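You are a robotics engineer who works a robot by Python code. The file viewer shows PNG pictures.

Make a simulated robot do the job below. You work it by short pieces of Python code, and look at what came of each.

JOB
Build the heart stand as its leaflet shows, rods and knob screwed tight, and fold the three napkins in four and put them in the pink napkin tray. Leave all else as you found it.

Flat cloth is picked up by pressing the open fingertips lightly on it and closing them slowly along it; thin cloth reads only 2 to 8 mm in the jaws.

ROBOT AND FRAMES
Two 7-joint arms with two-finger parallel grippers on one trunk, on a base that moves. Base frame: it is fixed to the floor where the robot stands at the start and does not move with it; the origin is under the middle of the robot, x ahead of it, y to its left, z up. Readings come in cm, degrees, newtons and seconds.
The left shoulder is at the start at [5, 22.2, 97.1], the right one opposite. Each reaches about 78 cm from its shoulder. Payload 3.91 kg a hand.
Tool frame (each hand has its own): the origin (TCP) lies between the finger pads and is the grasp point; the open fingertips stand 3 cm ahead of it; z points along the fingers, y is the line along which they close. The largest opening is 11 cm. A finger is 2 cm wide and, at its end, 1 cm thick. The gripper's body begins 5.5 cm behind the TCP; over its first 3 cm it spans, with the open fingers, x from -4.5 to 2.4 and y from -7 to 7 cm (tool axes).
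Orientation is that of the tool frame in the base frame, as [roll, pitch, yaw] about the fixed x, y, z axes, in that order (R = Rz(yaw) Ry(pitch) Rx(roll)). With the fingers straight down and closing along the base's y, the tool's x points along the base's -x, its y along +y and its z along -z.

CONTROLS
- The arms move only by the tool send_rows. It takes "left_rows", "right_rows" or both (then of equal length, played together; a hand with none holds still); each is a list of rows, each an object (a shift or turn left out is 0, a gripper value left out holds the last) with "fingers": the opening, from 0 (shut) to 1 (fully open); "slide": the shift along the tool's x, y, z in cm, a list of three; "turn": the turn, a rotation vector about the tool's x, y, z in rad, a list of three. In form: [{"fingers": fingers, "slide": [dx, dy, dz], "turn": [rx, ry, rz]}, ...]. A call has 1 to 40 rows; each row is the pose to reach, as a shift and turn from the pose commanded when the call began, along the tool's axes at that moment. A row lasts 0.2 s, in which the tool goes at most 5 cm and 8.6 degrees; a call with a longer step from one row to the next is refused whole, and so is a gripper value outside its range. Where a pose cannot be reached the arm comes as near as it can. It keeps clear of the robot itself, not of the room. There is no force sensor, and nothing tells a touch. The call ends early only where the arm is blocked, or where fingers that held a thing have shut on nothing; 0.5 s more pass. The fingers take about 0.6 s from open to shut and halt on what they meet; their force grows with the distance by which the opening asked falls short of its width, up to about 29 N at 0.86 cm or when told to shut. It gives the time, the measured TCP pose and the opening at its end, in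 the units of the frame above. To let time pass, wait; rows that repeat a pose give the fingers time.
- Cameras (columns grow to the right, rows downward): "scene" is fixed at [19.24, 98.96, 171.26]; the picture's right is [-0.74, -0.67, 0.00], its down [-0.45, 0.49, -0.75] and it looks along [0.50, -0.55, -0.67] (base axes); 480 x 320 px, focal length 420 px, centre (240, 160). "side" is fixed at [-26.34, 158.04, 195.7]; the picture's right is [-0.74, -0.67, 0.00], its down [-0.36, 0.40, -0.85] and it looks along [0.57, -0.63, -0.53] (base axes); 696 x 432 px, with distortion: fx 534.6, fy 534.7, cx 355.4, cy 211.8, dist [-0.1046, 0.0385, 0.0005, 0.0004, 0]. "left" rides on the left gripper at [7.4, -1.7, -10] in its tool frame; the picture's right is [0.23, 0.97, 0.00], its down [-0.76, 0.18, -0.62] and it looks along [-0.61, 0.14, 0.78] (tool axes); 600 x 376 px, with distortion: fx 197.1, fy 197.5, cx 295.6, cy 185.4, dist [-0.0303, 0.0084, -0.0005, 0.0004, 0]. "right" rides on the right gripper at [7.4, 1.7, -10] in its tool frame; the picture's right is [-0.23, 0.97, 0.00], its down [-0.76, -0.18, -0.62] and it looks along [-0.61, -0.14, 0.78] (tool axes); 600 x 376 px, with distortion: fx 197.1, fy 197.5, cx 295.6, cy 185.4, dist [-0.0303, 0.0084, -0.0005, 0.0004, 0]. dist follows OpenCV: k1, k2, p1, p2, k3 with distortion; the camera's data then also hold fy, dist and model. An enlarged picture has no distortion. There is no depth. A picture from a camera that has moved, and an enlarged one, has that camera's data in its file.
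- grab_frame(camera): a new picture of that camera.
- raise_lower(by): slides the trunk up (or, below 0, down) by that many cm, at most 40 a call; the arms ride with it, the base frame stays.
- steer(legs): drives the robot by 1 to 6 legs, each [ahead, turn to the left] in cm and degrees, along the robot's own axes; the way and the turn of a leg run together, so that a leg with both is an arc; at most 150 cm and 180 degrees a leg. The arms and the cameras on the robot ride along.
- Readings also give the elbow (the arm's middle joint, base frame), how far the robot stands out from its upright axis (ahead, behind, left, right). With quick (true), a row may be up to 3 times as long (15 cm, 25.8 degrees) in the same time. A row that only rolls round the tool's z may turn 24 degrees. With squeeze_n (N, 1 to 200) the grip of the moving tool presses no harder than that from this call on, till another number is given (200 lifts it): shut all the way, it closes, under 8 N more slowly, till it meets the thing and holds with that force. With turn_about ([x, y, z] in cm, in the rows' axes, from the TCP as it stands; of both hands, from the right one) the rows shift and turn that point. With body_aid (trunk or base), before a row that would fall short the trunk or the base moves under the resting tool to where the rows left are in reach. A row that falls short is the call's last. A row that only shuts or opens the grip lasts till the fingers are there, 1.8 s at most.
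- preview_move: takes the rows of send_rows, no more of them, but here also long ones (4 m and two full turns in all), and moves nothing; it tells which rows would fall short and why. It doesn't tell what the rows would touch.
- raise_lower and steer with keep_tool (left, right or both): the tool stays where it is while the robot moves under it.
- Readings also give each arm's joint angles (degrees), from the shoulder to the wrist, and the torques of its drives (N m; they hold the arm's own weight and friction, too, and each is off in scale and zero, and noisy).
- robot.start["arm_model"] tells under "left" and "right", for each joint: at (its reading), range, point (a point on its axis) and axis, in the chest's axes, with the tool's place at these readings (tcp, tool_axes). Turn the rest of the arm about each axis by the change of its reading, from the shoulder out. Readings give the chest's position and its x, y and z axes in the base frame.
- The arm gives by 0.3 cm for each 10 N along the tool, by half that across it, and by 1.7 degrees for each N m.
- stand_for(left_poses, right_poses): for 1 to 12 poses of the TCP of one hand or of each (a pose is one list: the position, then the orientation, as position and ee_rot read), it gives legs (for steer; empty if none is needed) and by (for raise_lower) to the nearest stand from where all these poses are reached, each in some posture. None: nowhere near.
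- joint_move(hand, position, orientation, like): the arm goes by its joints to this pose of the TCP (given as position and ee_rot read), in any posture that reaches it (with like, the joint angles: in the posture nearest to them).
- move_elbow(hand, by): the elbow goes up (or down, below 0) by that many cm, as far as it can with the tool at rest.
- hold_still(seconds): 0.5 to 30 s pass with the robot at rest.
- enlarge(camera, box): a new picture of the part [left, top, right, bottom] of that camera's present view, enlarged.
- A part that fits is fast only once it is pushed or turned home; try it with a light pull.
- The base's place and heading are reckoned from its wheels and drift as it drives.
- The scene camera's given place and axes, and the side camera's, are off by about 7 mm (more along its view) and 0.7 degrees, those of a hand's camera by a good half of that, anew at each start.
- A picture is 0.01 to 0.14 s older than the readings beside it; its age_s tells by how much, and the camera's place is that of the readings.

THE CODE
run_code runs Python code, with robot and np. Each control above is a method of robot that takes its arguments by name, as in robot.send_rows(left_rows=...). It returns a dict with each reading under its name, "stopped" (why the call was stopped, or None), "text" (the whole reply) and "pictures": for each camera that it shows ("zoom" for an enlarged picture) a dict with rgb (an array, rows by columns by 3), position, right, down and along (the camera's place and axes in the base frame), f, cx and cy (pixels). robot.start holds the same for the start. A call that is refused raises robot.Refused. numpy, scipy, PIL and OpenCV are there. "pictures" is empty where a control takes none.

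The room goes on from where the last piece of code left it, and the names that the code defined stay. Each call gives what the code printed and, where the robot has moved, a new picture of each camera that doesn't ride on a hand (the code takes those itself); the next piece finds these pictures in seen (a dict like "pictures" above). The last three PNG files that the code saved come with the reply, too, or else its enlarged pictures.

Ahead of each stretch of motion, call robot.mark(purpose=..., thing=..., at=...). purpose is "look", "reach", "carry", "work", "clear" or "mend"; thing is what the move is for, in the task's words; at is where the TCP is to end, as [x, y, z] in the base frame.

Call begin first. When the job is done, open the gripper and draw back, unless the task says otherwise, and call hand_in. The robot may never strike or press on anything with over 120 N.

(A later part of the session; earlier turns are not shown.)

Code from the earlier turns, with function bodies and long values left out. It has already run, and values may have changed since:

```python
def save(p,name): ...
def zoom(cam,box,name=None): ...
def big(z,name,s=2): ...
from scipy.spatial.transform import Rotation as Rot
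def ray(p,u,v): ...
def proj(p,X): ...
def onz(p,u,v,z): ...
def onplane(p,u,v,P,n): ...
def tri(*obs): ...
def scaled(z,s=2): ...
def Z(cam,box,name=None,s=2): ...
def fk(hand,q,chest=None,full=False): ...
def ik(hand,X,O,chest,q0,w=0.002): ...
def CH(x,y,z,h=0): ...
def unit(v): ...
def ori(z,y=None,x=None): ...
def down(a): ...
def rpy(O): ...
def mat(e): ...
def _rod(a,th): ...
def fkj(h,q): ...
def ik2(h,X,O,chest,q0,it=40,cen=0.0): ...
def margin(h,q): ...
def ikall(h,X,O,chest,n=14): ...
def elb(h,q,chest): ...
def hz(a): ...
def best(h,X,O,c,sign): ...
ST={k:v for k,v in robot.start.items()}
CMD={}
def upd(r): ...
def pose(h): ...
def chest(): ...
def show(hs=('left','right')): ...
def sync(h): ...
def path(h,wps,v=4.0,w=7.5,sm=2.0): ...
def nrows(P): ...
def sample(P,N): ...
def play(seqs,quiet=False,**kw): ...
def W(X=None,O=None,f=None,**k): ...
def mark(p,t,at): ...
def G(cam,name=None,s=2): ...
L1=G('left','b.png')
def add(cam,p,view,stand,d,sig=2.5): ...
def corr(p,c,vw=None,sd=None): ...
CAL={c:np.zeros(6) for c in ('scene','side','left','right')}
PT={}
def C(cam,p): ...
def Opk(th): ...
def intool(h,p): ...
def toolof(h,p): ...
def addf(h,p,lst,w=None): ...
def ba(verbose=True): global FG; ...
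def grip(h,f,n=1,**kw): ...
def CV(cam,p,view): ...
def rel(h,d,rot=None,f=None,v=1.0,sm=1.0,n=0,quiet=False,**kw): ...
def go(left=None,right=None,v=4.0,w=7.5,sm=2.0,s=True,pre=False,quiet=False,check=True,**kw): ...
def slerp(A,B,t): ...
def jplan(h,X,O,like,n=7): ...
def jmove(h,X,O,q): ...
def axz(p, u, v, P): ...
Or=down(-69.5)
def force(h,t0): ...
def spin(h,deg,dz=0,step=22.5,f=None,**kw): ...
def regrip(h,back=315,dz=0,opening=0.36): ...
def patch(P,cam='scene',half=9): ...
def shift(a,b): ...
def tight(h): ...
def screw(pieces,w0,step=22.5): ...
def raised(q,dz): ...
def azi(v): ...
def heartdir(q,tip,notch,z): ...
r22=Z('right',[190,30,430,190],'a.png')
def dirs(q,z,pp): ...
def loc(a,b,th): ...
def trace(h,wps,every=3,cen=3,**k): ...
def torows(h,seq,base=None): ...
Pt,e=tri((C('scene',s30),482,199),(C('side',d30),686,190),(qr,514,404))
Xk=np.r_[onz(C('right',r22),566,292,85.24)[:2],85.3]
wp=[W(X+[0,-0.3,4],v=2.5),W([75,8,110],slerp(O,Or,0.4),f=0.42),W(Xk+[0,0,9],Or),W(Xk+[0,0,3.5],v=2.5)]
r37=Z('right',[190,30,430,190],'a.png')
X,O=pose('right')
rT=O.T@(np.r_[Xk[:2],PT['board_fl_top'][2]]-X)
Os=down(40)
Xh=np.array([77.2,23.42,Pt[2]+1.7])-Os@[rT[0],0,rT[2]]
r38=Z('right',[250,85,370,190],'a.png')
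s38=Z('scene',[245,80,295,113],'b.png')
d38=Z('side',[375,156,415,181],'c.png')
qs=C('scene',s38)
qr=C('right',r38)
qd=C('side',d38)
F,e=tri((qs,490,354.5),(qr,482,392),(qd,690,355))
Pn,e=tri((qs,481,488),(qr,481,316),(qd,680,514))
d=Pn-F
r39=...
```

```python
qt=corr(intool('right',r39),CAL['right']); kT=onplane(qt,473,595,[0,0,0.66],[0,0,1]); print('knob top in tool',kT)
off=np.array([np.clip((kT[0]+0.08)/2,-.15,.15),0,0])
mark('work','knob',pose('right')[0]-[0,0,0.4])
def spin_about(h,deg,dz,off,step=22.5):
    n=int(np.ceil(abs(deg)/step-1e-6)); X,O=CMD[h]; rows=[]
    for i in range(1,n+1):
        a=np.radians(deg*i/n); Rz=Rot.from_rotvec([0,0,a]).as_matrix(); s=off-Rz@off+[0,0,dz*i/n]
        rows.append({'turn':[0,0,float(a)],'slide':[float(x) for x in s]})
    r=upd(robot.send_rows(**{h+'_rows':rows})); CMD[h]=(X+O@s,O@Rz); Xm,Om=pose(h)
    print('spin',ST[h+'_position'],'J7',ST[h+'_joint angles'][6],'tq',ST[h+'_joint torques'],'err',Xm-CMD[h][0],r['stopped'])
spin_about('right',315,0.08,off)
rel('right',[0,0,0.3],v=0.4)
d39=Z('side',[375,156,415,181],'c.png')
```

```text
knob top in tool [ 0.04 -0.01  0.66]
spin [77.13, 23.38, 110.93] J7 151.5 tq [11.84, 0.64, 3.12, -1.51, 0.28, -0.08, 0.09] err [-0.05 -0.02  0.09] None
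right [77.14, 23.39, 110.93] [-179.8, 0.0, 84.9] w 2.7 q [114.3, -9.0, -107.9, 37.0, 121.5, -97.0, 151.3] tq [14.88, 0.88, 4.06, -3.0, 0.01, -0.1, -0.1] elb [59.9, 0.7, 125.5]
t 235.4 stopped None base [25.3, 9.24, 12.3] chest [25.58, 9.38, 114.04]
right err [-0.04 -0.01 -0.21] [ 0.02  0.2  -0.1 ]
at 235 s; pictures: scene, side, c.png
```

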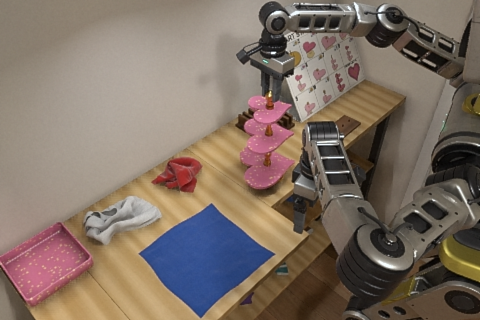

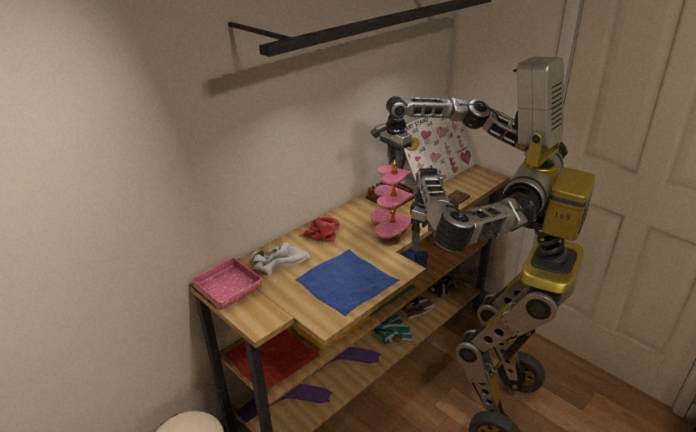

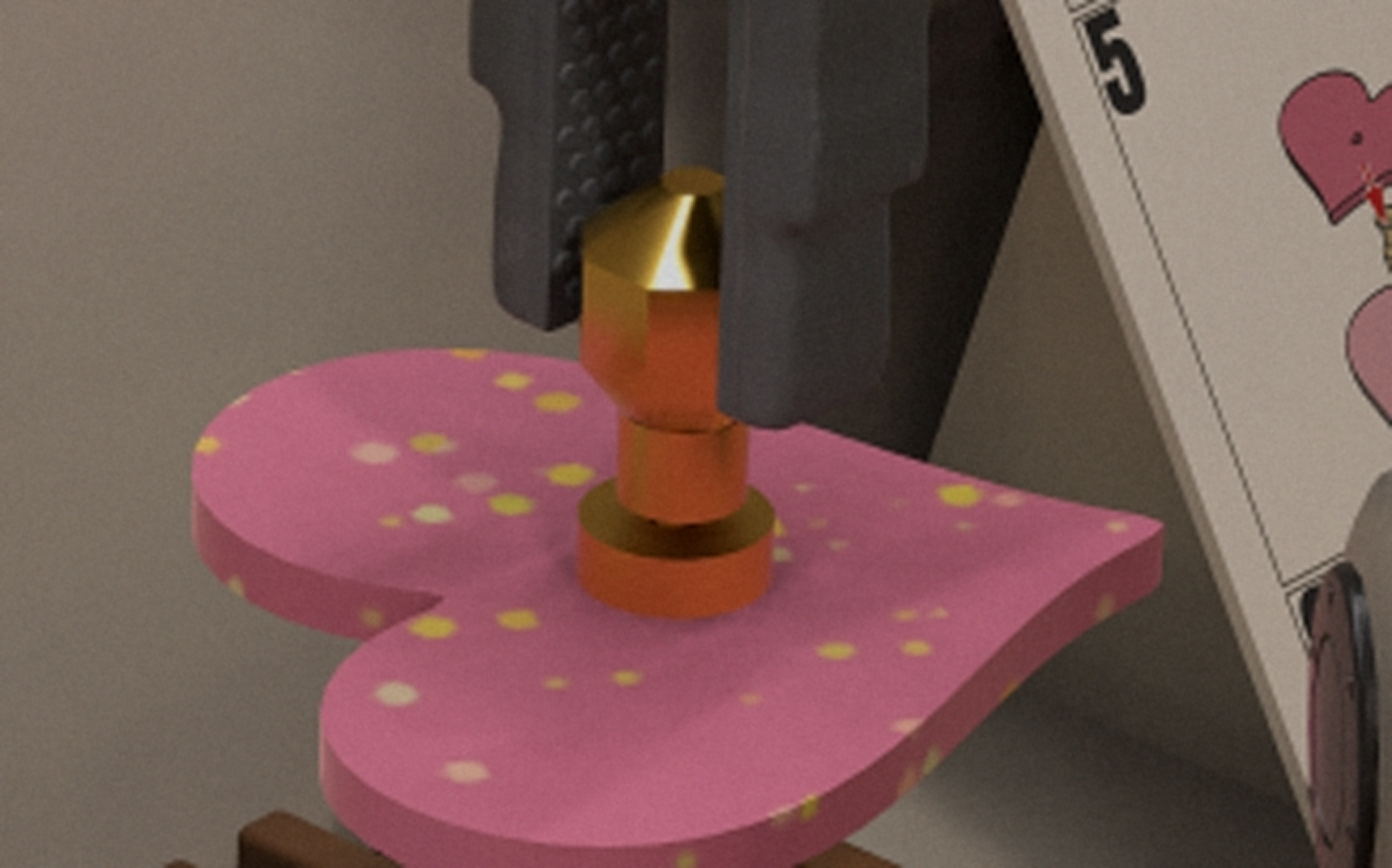

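```python
PW=np.array([75.0,26.5,104.87]); p0=patch(PW,half=7)
def patch2(): return patch(PW,half=7)
grip('right',0.4)
X,O=CMD['right']; n=14; sh_=off+[0,0,0.15]
upd(robot.send_rows(right_rows=[{'turn':[0,0,float(np.radians(-315*i/n))],'slide':[float(a) for a in sh_*i/n]} for i in range(1,n+1)]))
CMD['right']=(X+O@sh_,O@Rot.from_rotvec([0,0,np.radians(-315)]).as_matrix()); show('right')
grip('right',0); spin('right',315,0.088)
regrip('right',opening=0.4); spin('right',315,0.088)
regrip('right',opening=0.4); spin('right',315,0.088); print(shift(p0,patch2()))
regrip('right',opening=0.4); spin('right',150,0.3); print(shift(p0,patch2()))
d39=Z('side',[375,156,415,181],'c.png'); s39=Z('scene',[225,85,315,200],'a.png',s=2.5)
```

```text
right w 4.38 [77.15, 23.39, 111.17] None
right [77.14, 23.42, 110.93] [-180.0, 0.0, 40.4] w 4.38 q [107.9, -8.0, -89.5, 37.3, 102.5, -102.8, -161.6] tq [13.95, 0.4, 4.13, -0.61, 0.12, -0.07, -0.04] elb [61.0, 0.5, 123.1]
t 239.4 stopped None base [25.3, 9.23, 12.3] chest [25.55, 9.37, 114.12]
right w 2.7 [77.15, 23.42, 110.93] None
spin 315 -> [77.14, 23.43, 110.86] J7 151.2 w 2.7 tq [13.14, 1.02, 3.62, -2.81, 0.07, -0.02, 0.03] err [-0.05 -0.03 -0.04] [ 0.01  0.1  -0.  ] None
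right w 4.38 [77.13, 23.44, 110.86] None
spin -315 -> [77.05, 23.5, 110.86] J7 -161.3 w 4.38 tq [13.87, 0.63, 4.12, -0.37, 0.14, -0.06, -0.01] err [-0.14  0.04 -0.04] [-0.  -0.   0.5] None
right w 2.7 [77.14, 23.42, 110.86] None
spin 315 -> [77.13, 23.42, 110.78] J7 151.4 w 2.7 tq [13.97, 0.68, 3.72, -2.42, 0.07, -0.07, 0.06] err [-0.06 -0.04 -0.03] [-0.  -0.   0.1] None
right w 4.38 [77.13, 23.42, 110.78] None
spin -315 -> [77.15, 23.51, 110.8] J7 -161.7 w 4.38 tq [13.56, -0.01, 3.86, -0.45, 0.01, -0.12, -0.08] err [-0.04  0.05 -0.01] [-0.21  0.09  0.4 ] None
right w 2.7 [77.12, 23.43, 110.78] None
spin 315 -> [77.11, 23.43, 110.7] J7 151.9 w 2.7 tq [14.2, 0.29, 4.38, -1.7, 0.51, 0.13, 0.02] err [-0.08 -0.03 -0.02] [-0.21 -0.08  0.  ] None
(0.02629353511670587, 0.99)
right w 4.38 [77.08, 23.47, 110.71] None
spin -315 -> [77.14, 23.4, 110.65] J7 -161.4 w 4.38 tq [13.23, 0.36, 4.31, -0.44, 0.04, -0.09, -0.06] err [-0.05 -0.06 -0.07] [-0.14  0.01  0.4 ] None
right w 2.7 [77.12, 23.41, 110.64] None
spin 150 -> [77.11, 23.39, 110.6] J7 -10.8 w 2.7 tq [11.93, 0.2, 3.25, -0.9, 0.19, 0.03, 0.04] err [-0.08 -0.07  0.18] [ 0.19 -0.07 -0.3 ] None
(0.0, 0.95)
at 265 s; pictures: scene, side, c.png, a.png
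```

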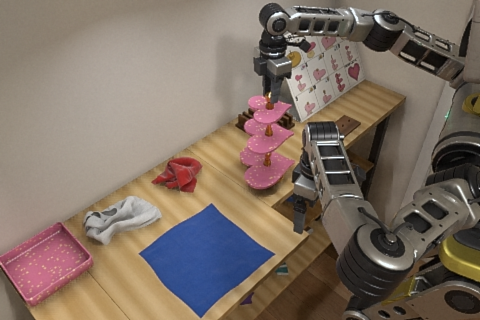

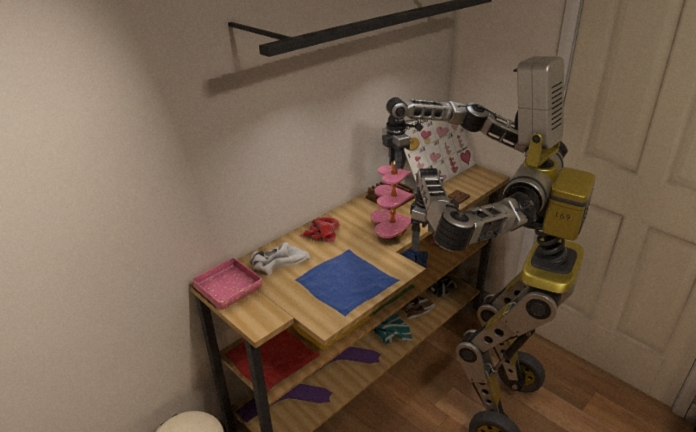

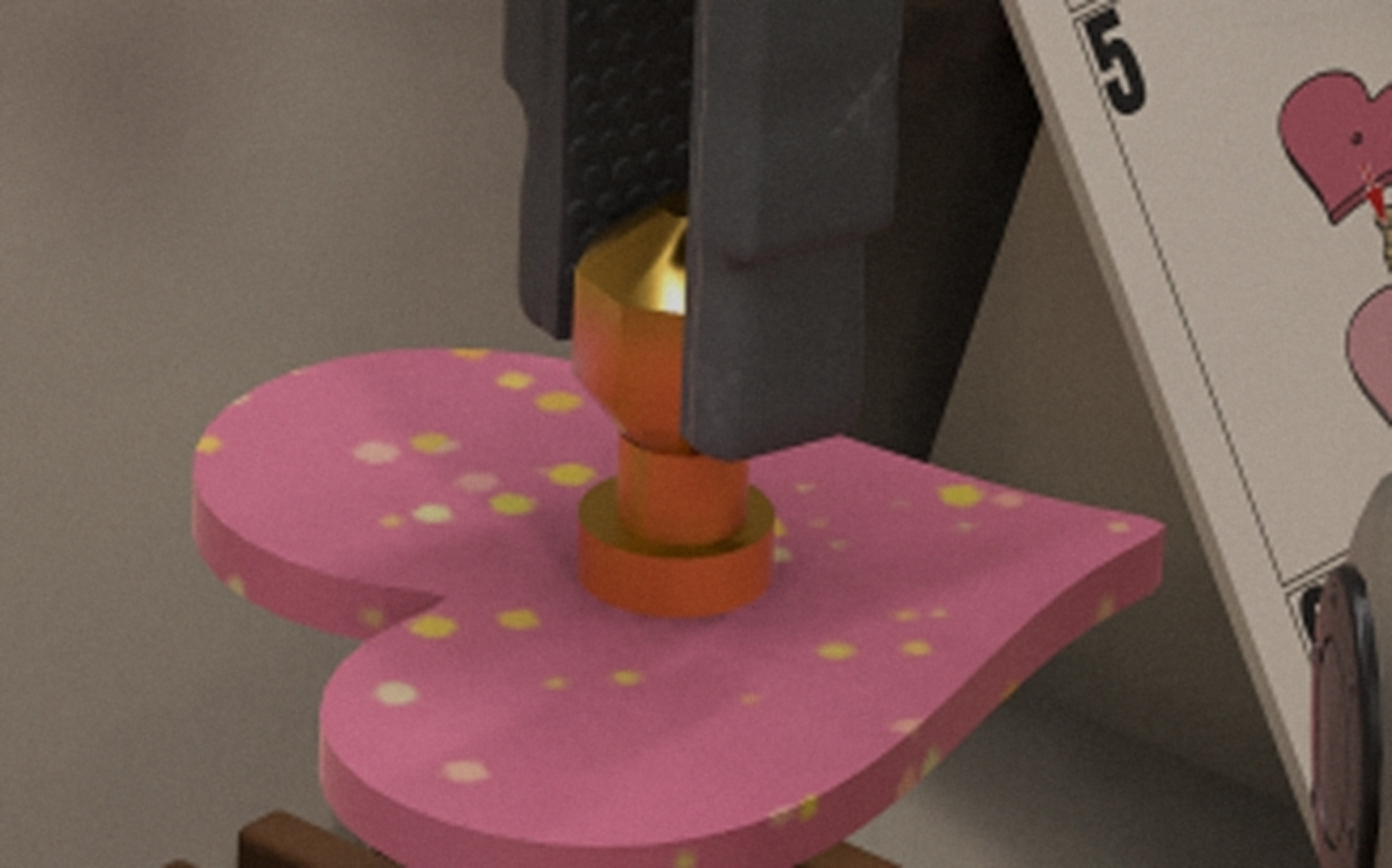

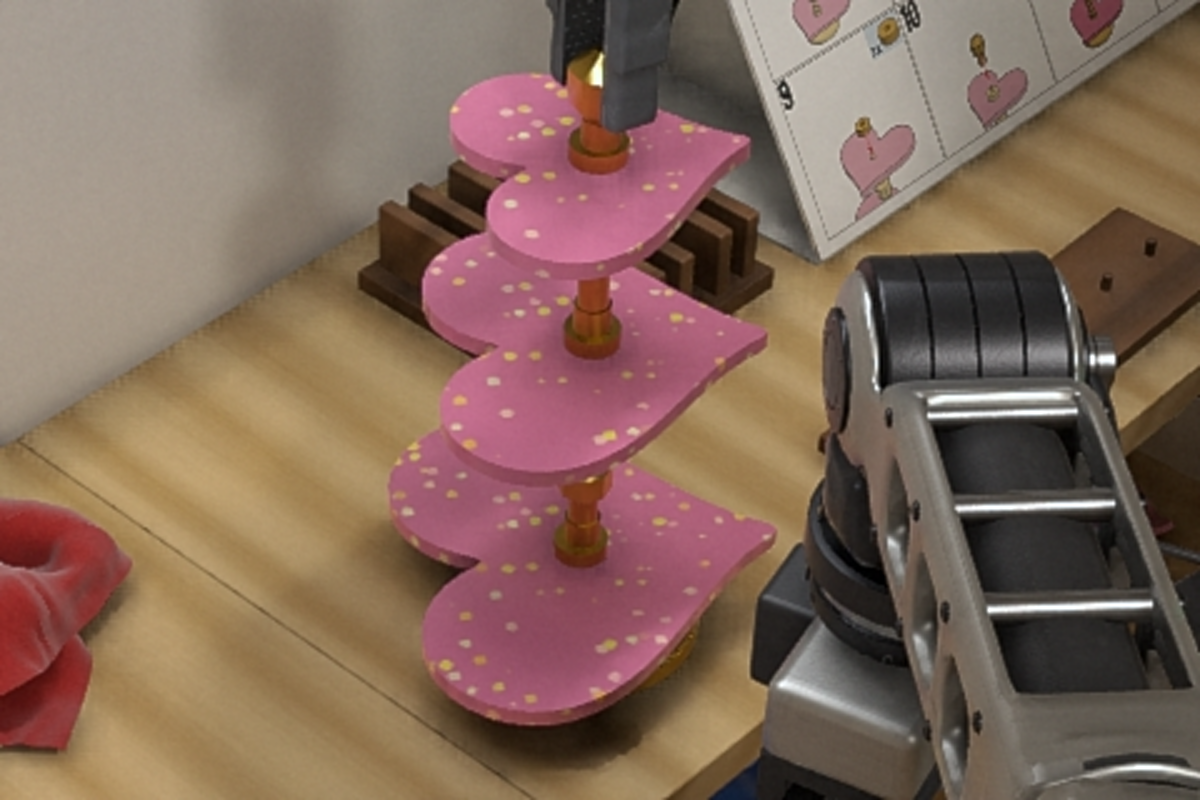

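```python
rel('right',[0,0,-0.2],v=0.25,quiet=True)
PL=np.array([73.5,29.0,84.2]); pL=patch(PL); p0=patch2()
for a in (24,10,10,10):
    spin('right',a,a/3600,step=8); t,lag,w=tight('right'); s1=shift(p0,patch2()); s2=shift(pL,patch(PL)); print('   top',s1,'bottom',s2)
    if s1[0]>0.55 or s2[0]>0.4 or s1[1]<0.6: break
r40=Z('right',[250,85,370,190],'b.png'); s39=Z('scene',[225,85,315,200],'a.png',s=2.5)
```

```text
spin 24 -> [77.1, 23.4, 110.59] J7 12.6 w 2.7 tq [9.45, -0.97, 2.72, -0.68, 0.52, -0.06, 0.02] err [-0.09 -0.06  0.37] [ 0.07 -0.21  0.1 ] None
   top (0.0, 0.93) bottom (0.0, 1.0)
spin 10 -> [77.1, 23.39, 110.59] J7 22.6 w 2.7 tq [9.87, -0.47, 2.33, -0.91, 0.29, -0.39, 0.07] err [-0.09 -0.07  0.38] [ 0.12 -0.16 -0.  ] None
   top (0.07436934792955735, 0.9) bottom (0.0, 1.0)
spin 10 -> [77.09, 23.39, 110.59] J7 32.5 w 2.7 tq [9.25, -0.37, 2.75, -0.3, 0.22, -0.18, 0.31] err [-0.1  -0.07  0.38] [ 0.13 -0.27  0.3 ] None
   top (0.2707085126606571, 0.81) bottom (0.0, 1.0)
spin 10 -> [77.08, 23.39, 110.59] J7 42.2 w 2.7 tq [9.89, 0.58, 2.64, -0.3, 0.28, -0.46, 0.28] err [-0.11 -0.07  0.38] [ 0.02 -0.41  0.6 ] None
   top (0.6821132915815438, 0.78) bottom (0.0, 1.0)
at 269 s; pictures: scene, side, b.png, a.png
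```

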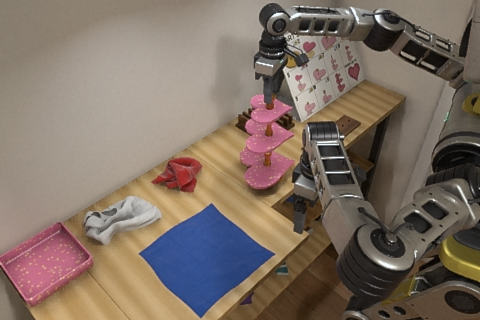

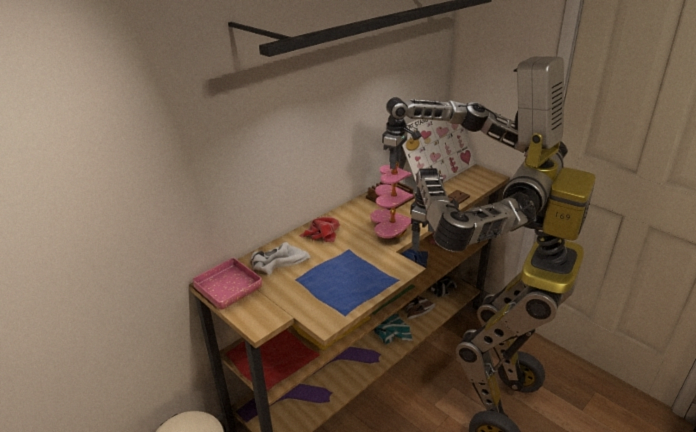

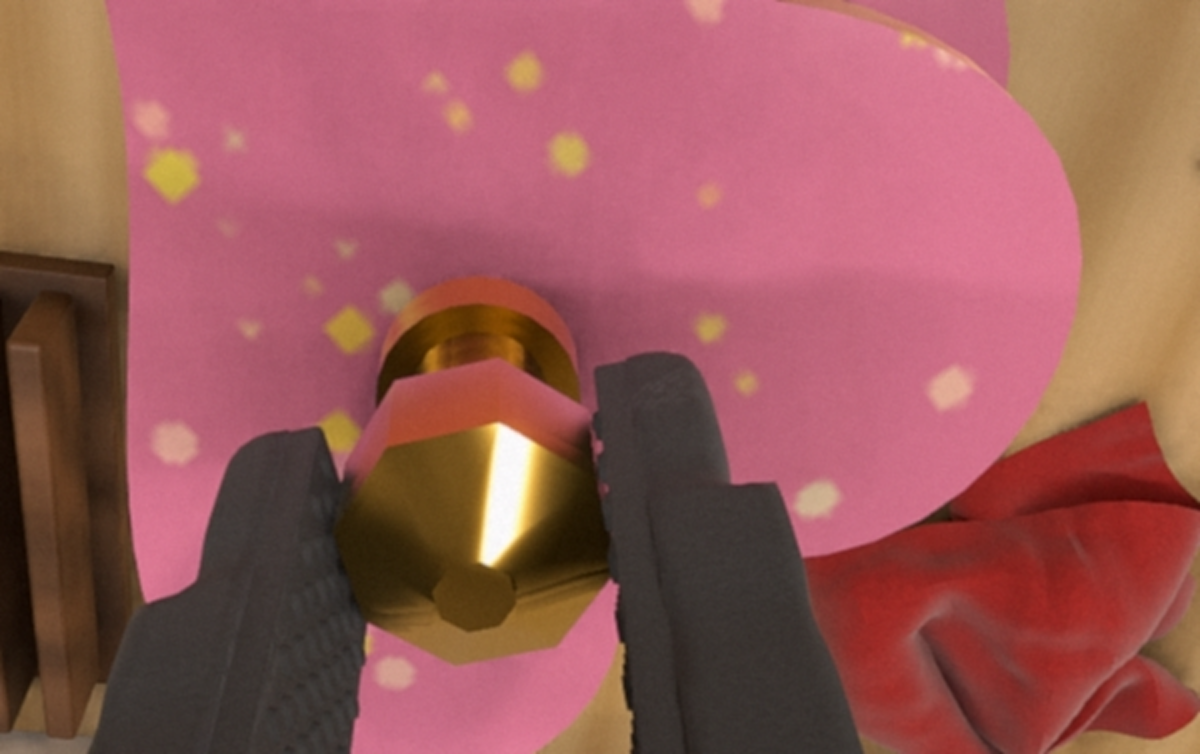

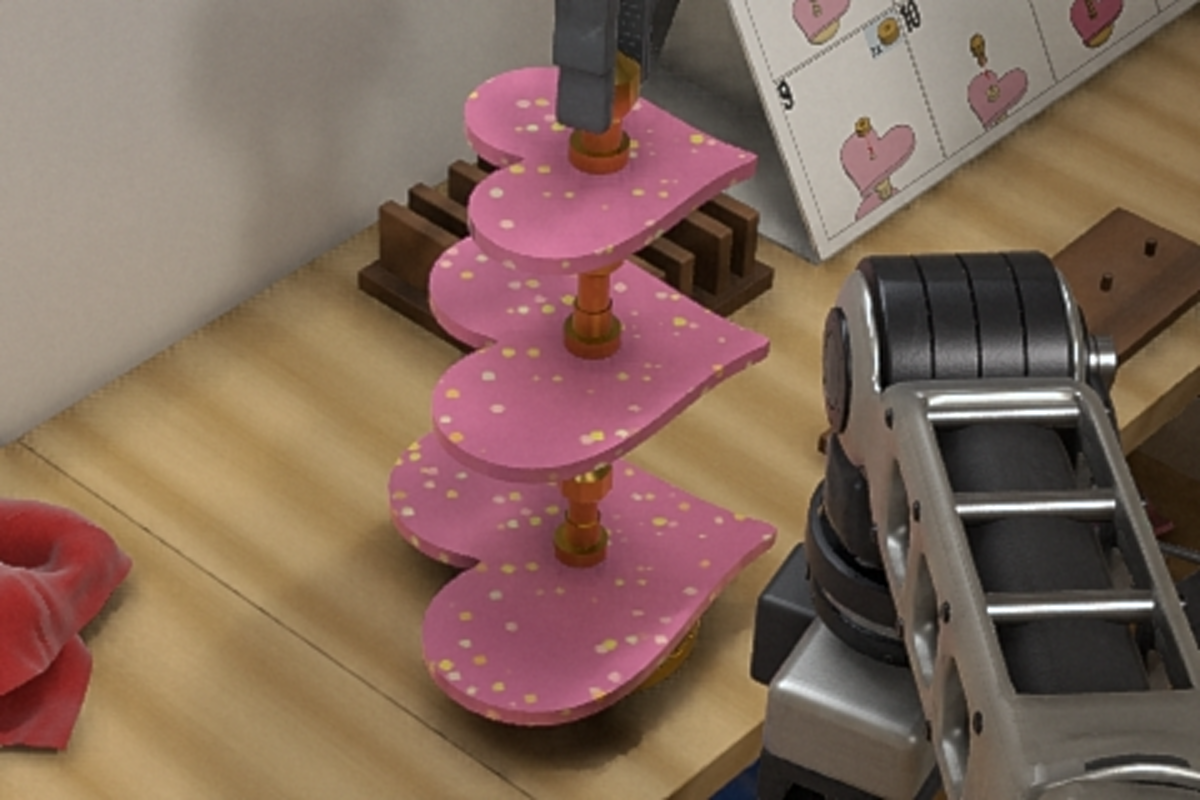

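```python
sA=Z('scene',[235,88,305,135],'a.png'); sB=Z('scene',[235,112,305,159],'b.png'); sC=Z('scene',[235,142,305,189],'c.png')
```

```text
at 269 s; pictures: a.png, b.png, c.png
```

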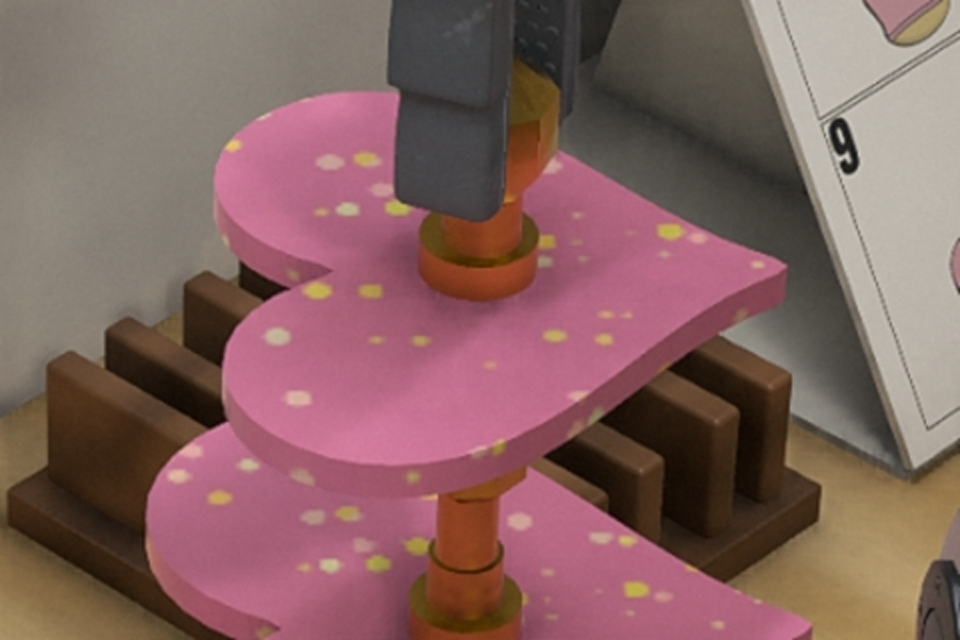

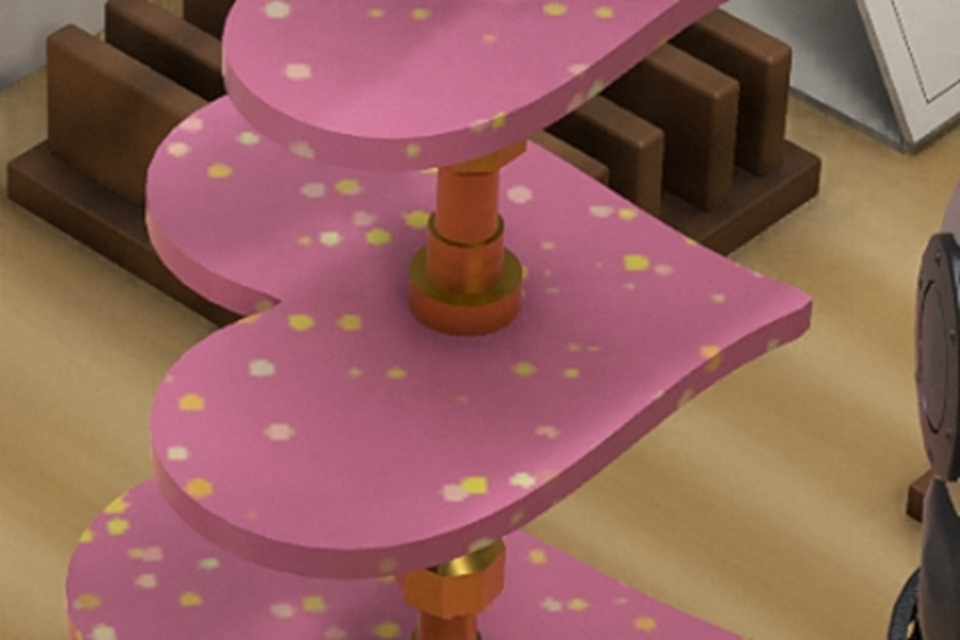

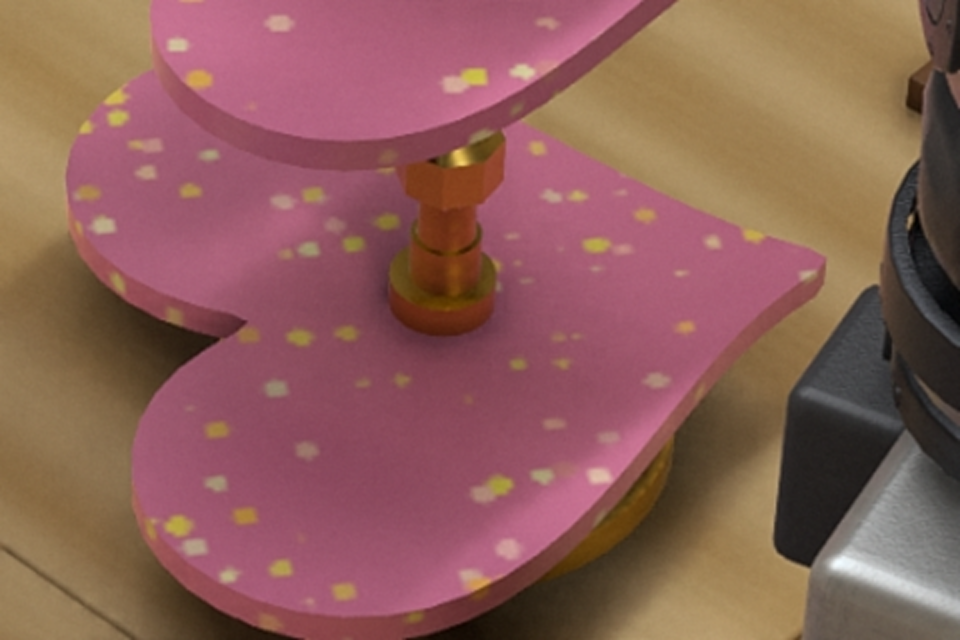

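```python
print('S',heartdir(C('scene',sA),(787,268),(332,271),104.87),'M',heartdir(C('scene',sB),(812,298),(284,301),95.82),'L',heartdir(C('scene',sC),(825,258),(247,319),84.15))
print('thickness sides',[np.linalg.norm(onz(C('scene',s),*a,z)-onz(C('scene',s),*b,z)) for s,a,b,z in [(sA,(787,268),(332,271),104.87),(sB,(812,298),(284,301),95.82),(sC,(825,258),(247,319),84.15)]])
```

```text
S 222.52726939522924 M 222.45926115094872 L 230.8312661594251
thickness sides [np.float64(9.127533625004896), np.float64(11.143152628012313), np.float64(13.272113119698027)]
at 269 s; pictures: none, as the robot has not moved
```

```python
rel('right',[0,0,0.36],v=0.4,quiet=True)
mark('clear','knob',[73,23,117])
grip('right',0.45)
X,O=pose('right')
go(right=[W(X+[-0.3,0,4],v=2.5),W(X+[-5,-2,6.5],down(250))])
L2=G('left','a.png'); R2=G('right','b.png'); Z('scene',[215,70,335,200],'c.png',s=2.5)
q=C('left',L1)
print([onz(q,*p,0) for p in [(920,375),(1115,215),(1105,78)]])
```

```text
right w 4.98 [77.06, 23.47, 110.51] None
right [72.12, 21.43, 117.02] [180.0, 0.5, -110.2] w 4.98 q [117.1, 0.2, -90.2, 54.4, 112.6, -104.8, -0.4] tq [11.67, 0.72, 4.7, -1.37, 0.01, -0.1, -0.05] elb [60.6, -3.9, 127.6]
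t 272.7 stopped None base [25.3, 9.24, 12.3] chest [25.55, 9.37, 114.09]
right err [ 0.06 -0.04  0.01] [ 0.47 -0.17 -0.2 ]
[array([ 91.19, 196.4 ,   0.  ]), array([ 23.31, 193.01,   0.  ]), array([  7.07, 150.95,   0.  ])]
at 273 s; pictures: scene, side, a.png, b.png, c.png
```

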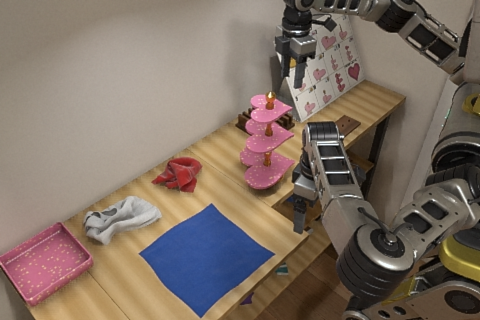

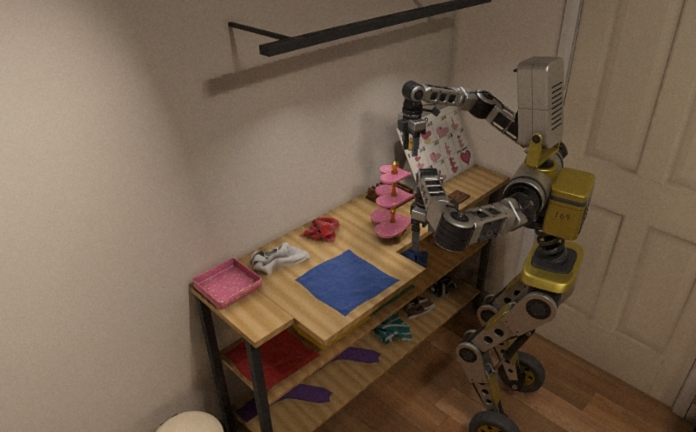

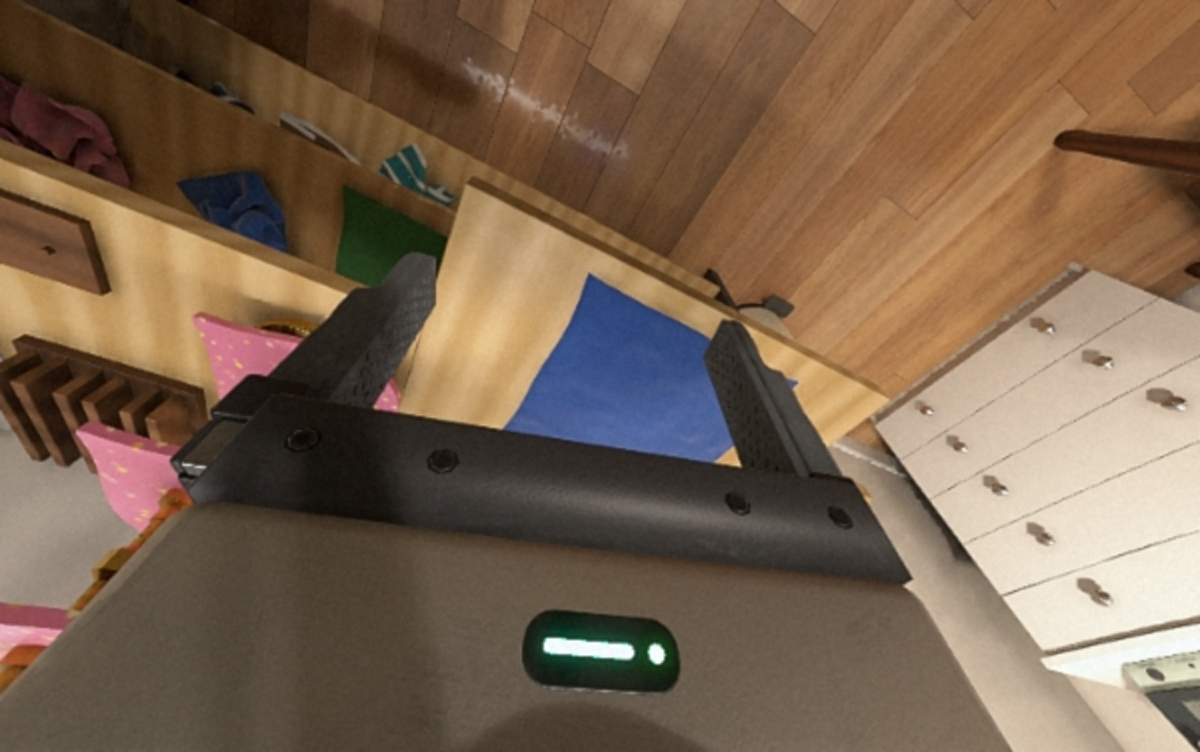

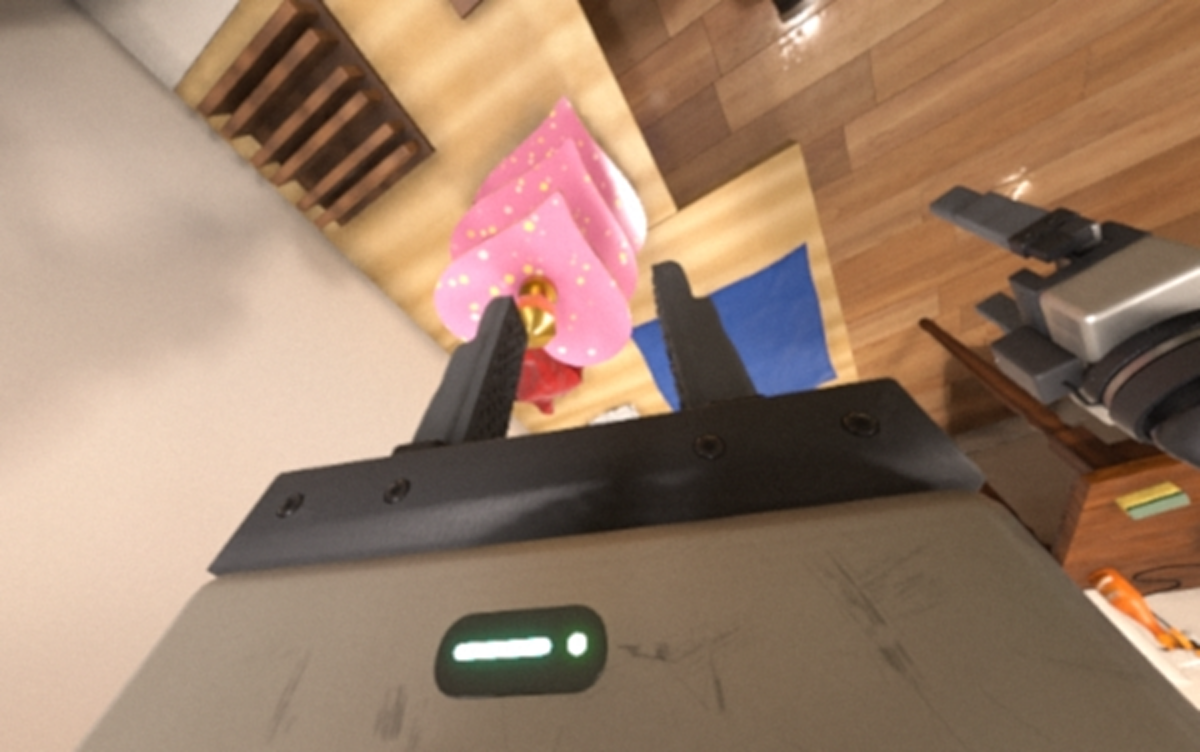

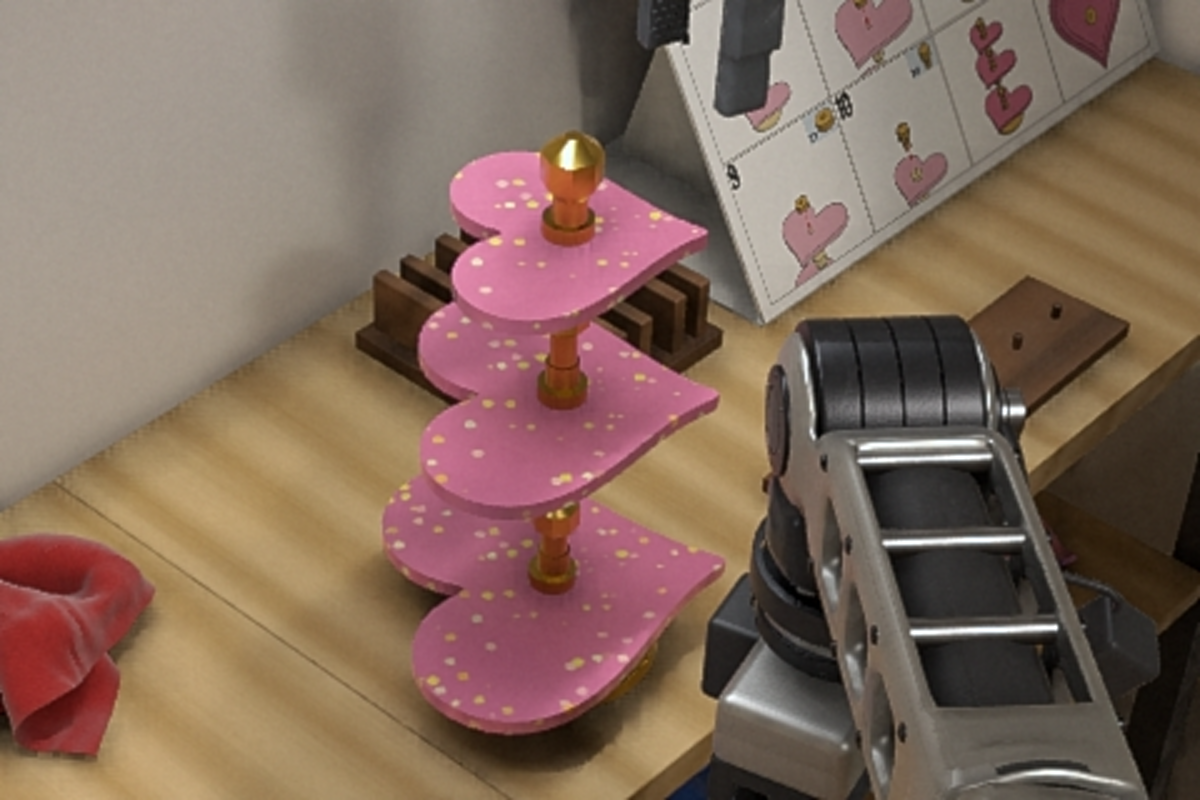

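```python
s_red=Z('scene',[143,150,215,198],'a.png',s=2.5); s_wh=Z('scene',[76,188,166,248],'b.png',s=2.5); d_tr=Z('side',[185,252,275,312],'c.png')
d_red=Z('side',[292,208,352,245]); d_wh=Z('side',[242,235,318,282]); s_tr=Z('scene',[0,215,105,310])
```

```text
at 273 s; pictures: a.png, b.png, c.png
```

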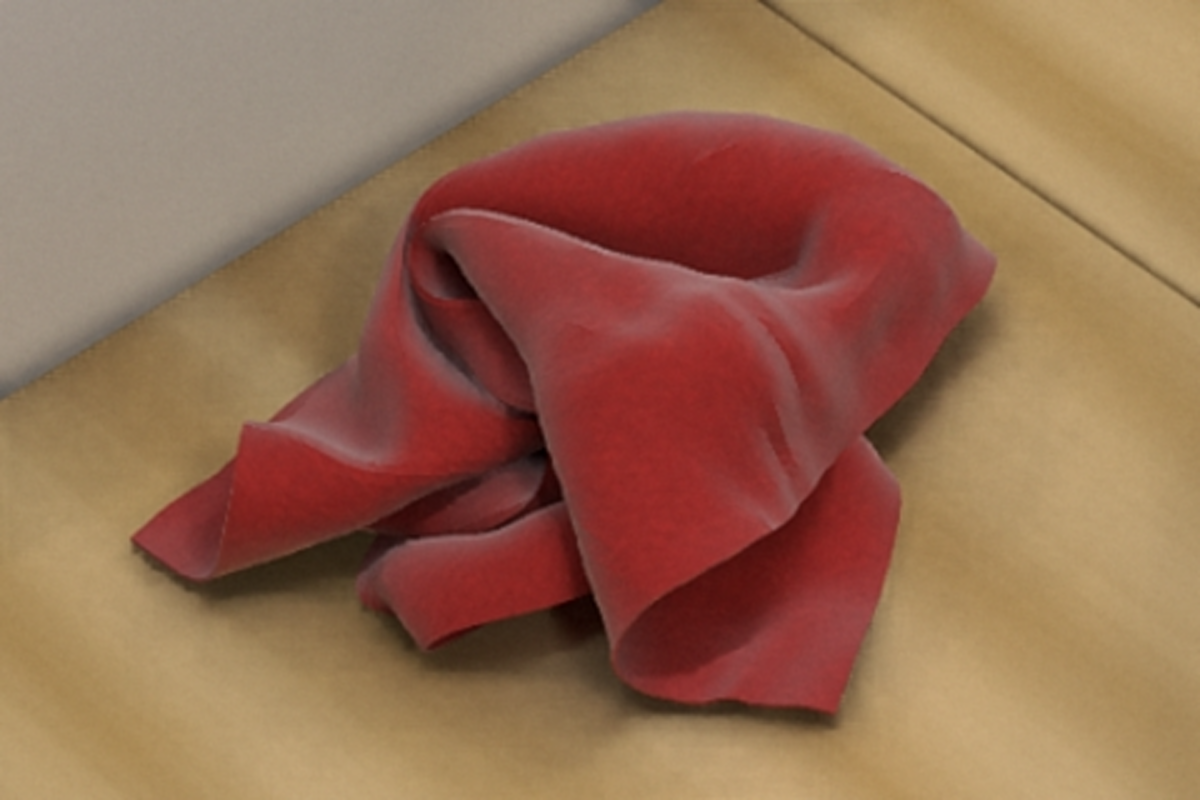

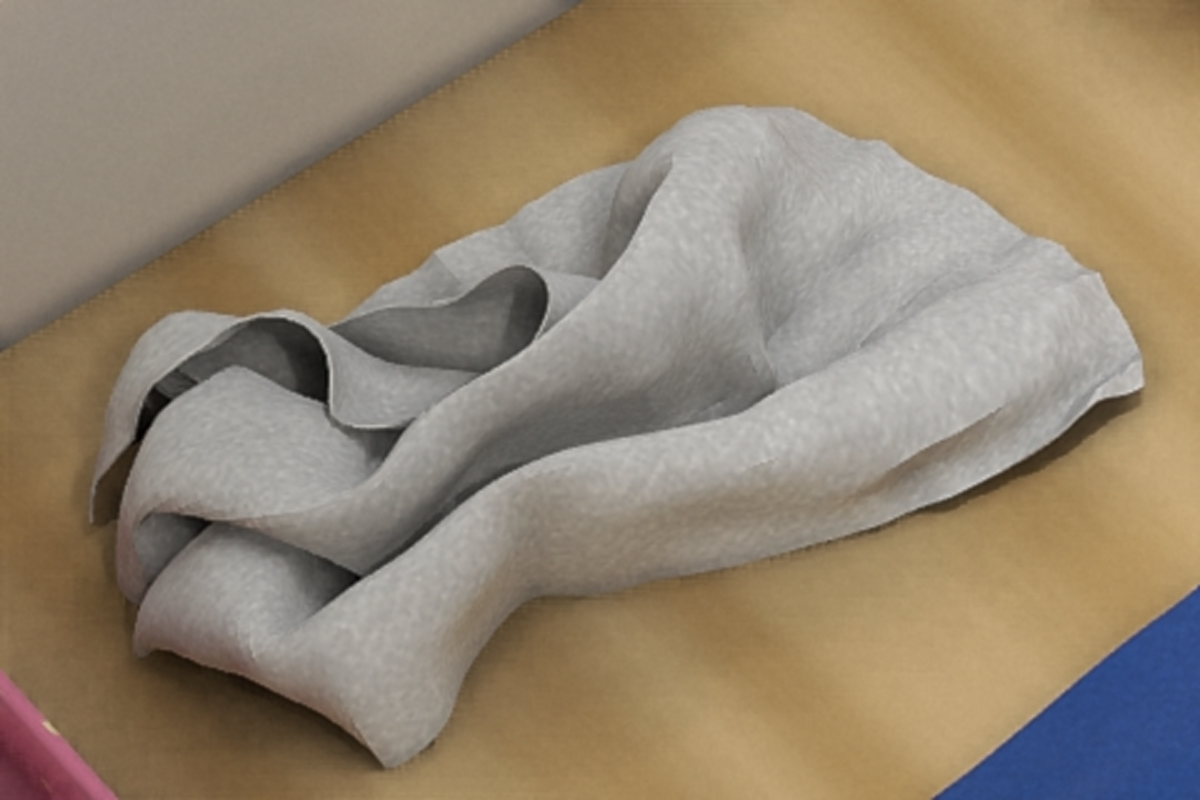

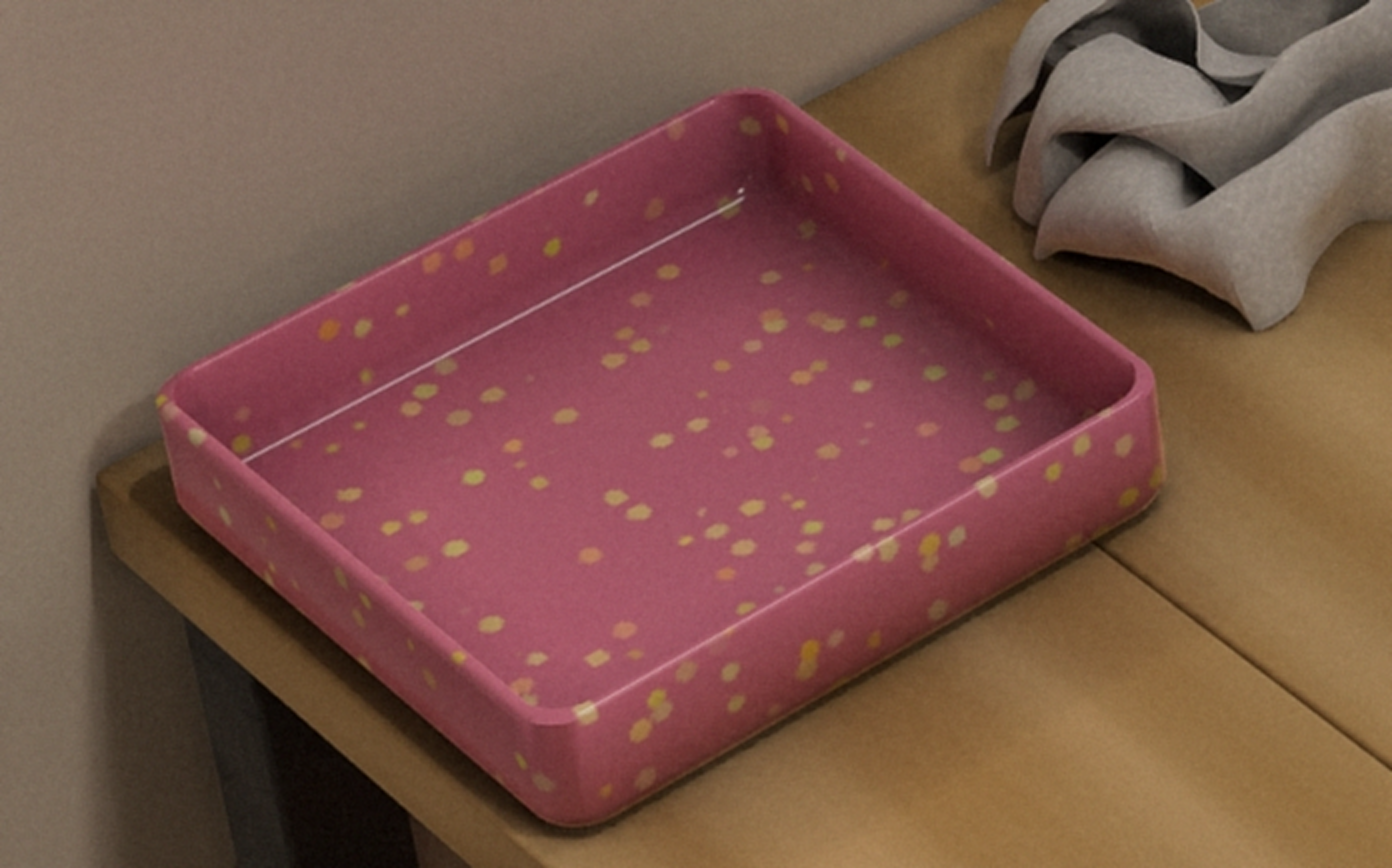

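```python
TZ=80.15
q=C('scene',s_red); print('red',[onz(q,*p,TZ+.1) for p in [(836,712),(132,541),(430,650),(640,690),(900,490)]])
q=C('scene',s_wh); print('white',[onz(q,*p,TZ+.1) for p in [(385,768),(1142,388),(92,523),(140,655)]])
q=C('side',d_tr); 
for h in (3.0,3.5,4): print(h,'rim',[onz(q,*p,TZ+h) for p in [(755,92),(1150,385),(555,718),(165,395)]])
print('bottom',[onz(q,*p,TZ) for p in [(1163,495),(565,826),(180,505)]])
print([PT[n] for n in ('blue_fr','blue_nr','blue_nl','blue_fl','ext_r')])
def tilted(az_cam,tilt,az_tilt=0):
    ax=np.cross([0,0,-1],hz(az_tilt)); return Rot.from_rotvec(unit(ax)*np.radians(tilt)).as_matrix()@down(az_cam)
qLc=ST['left_joint angles']; qRc=ST['right_joint angles']
for st in [(33,60,114,-2),(31,60,110,-2)]:
    c=CH(*st); print(st)
    for nm,h,X,O in [('near','left',[59,69,83],down(268)),('near','right',[57,46,83],down(268)),('far','left',[82,68,83],down(268)),('far','right',[80,45,83],tilted(268,25)),
       ('tray','left',[99,86,84],tilted(180,30)),('red','right',[88,46,83],tilted(178,35)),('red','left',[88,46,83],tilted(150,35,-30)),('red2','left',[99,54,83],tilted(160,40,-20)),('white','left',[88,72,83],down(268)),('white','right',[86,53,83],tilted(178,25))]:
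        q,e=ik2(h,np.array(X,float),O,c,qLc if h=='left' else qRc,it=60,cen=10); print(' ',nm,h,q.round(),round(e,2),margin(h,q).min().round(),elb(h,q,c).round())
```

```text
red [array([88.06, 44.52, 80.25]), array([100.84,  50.23,  80.25]), array([94.64, 48.38, 80.25]), array([91.07, 46.51, 80.25]), array([91.33, 39.87, 80.25])]
white [array([91.24, 73.3 , 80.25]), array([87.7 , 56.91, 80.25]), array([101.  ,  73.81,  80.25]), array([97.29, 75.02, 80.25])]
3.0 rim [array([104.51,  77.77,  83.15]), array([88.47, 78.4 , 83.15]), array([89.18, 94.49, 83.15]), array([105.19,  94.03,  83.15])]
3.5 rim [array([103.92,  78.12,  83.65]), array([87.95, 78.75, 83.65]), array([88.66, 94.77, 83.65]), array([104.6 ,  94.32,  83.65])]
4 rim [array([103.34,  78.48,  84.15]), array([87.44, 79.11, 84.15]), array([88.14, 95.05, 84.15]), array([104.01,  94.6 ,  84.15])]
bottom [array([88.17, 78.64, 80.15]), array([89.17, 94.74, 80.15]), array([104.98,  94.35,  80.15])]
[array([80.93, 43.71, 80.26]), array([56.06, 45.19, 80.27]), array([57.71, 70.25, 80.26]), array([82.55, 68.91, 80.26]), array([53.59, 33.88, 79.98])]
(33, 60, 114, -2)
  near left [  82.   34. -112.  133. -113.   76.   14.] 0.0 11.0 [ 65.  96. 110.]
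  near right [  77.   43. -109.  138.   63.  -79.    9.] 0.0 6.0 [ 59.  18. 108.]
  far left [  85.   23. -106.   81.  -92.   72.  -31.] 0.0 41.0 [ 67.  91. 111.]
  far right [  78.   38. -102.  107.   49.  -67.  -10.] 0.0 37.0 [ 61.  20. 109.]
  tray left [  82.   35. -104.   60. -106.   45. -142.] 0.0 30.0 [ 64.  97. 110.]
  red right [  76.   32. -100.   92.   41.  -60.   78.] 0.0 47.0 [ 62.  23. 107.]
  red left [  77.   -5. -104.   61. -125.   49. -125.] 0.0 18.0 [ 67.  77. 107.]
  red2 left [  76.   -5. -103.   38. -117.   38. -137.] 0.0 18.0 [ 67.  77. 106.]
  white left [  84.   21. -105.   65.  -88.   72.  -47.] 0.0 42.0 [ 67.  90. 111.]
  white right [  79.   20. -102.   86.   56.  -66.   77.] 0.0 43.0 [ 65.  28. 108.]
(31, 60, 110, -2)
  near left [  92.   34. -111.  133. -103.   75.   10.] 0.0 11.0 [ 63.  96. 110.]
  near right [  87.   43. -107.  138.   74.  -79.    7.] 0.0 6.0 [ 57.  18. 108.]
  far left [  90.   22. -106.   78.  -86.   74.  -34.] 0.0 41.0 [ 65.  90. 110.]
  far right [  84.   38. -102.  105.   57.  -68.  -14.] 0.0 39.0 [ 59.  20. 107.]
  tray left [  85.   33. -103.   55. -100.   49. -148.] 0.0 24.0 [ 63.  96. 107.]
  red right [  82.   31. -100.   90.   48.  -61.   74.] 0.0 47.0 [ 61.  23. 106.]
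  red left [  82.   -5. -102.   59. -118.   50. -131.] 0.0 18.0 [ 66.  76. 105.]
  red2 left [  80.   -7. -101.   32. -108.   40. -146.] 0.0 16.0 [ 65.  75. 104.]
  white left [  89.   19. -105.   60.  -83.   76.  -50.] 0.0 39.0 [ 66.  89. 109.]
  white right [  85.   19. -101.   83.   62.  -67.   73.] 0.0 42.0 [ 64.  29. 107.]
at 273 s; pictures: none, as the robot has not moved
```

```python
mark('reach','blue napkin',[77,67,117])
r=upd(robot.steer(legs=[[0,81],[49.5,0],[12,-95]])); print(r['text'])
```

```text
time_s: 283.1
left_position: [59.78, 91.33, 101.02]
left_ee_rot: [-179.8, 0.0, 177.9]
left_grip_width: 10.8
left_joint angles: [133.9, 71.8, -124.1, 133.4, -75.1, 87.2, -123.0]
left_joint torques: [8.22, -3.22, 3.66, -2.49, -0.04, -0.04, -0.08]
left_elbow: [43.4, 115.1, 120.8]
right_position: [76.26, 66.05, 117.0]
right_ee_rot: [-180.0, 0.5, -124.2]
right_grip_width: 4.98
right_joint angles: [117.0, 0.3, -90.0, 54.5, 112.5, -104.9, -0.2]
right_joint torques: [12.75, 0.09, 4.36, -1.85, 0.08, -0.05, -0.04]
right_elbow: [59.1, 44.2, 127.6]
trunk travel left (down, up): [-38.3, 10.0]
robot x, y, heading: [28.09, 65.42, -1.7]
stands out: [54.0, 29.0, 57.0, 29.0]
chest position: [28.2, 65.57, 114.09]
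chest axes: [[0.9995, -0.0309, 0.0004], [0.0309, 0.9995, 0.0], [-0.0004, 0.0001, 1.0]]
at 283 s; pictures: scene, side
```

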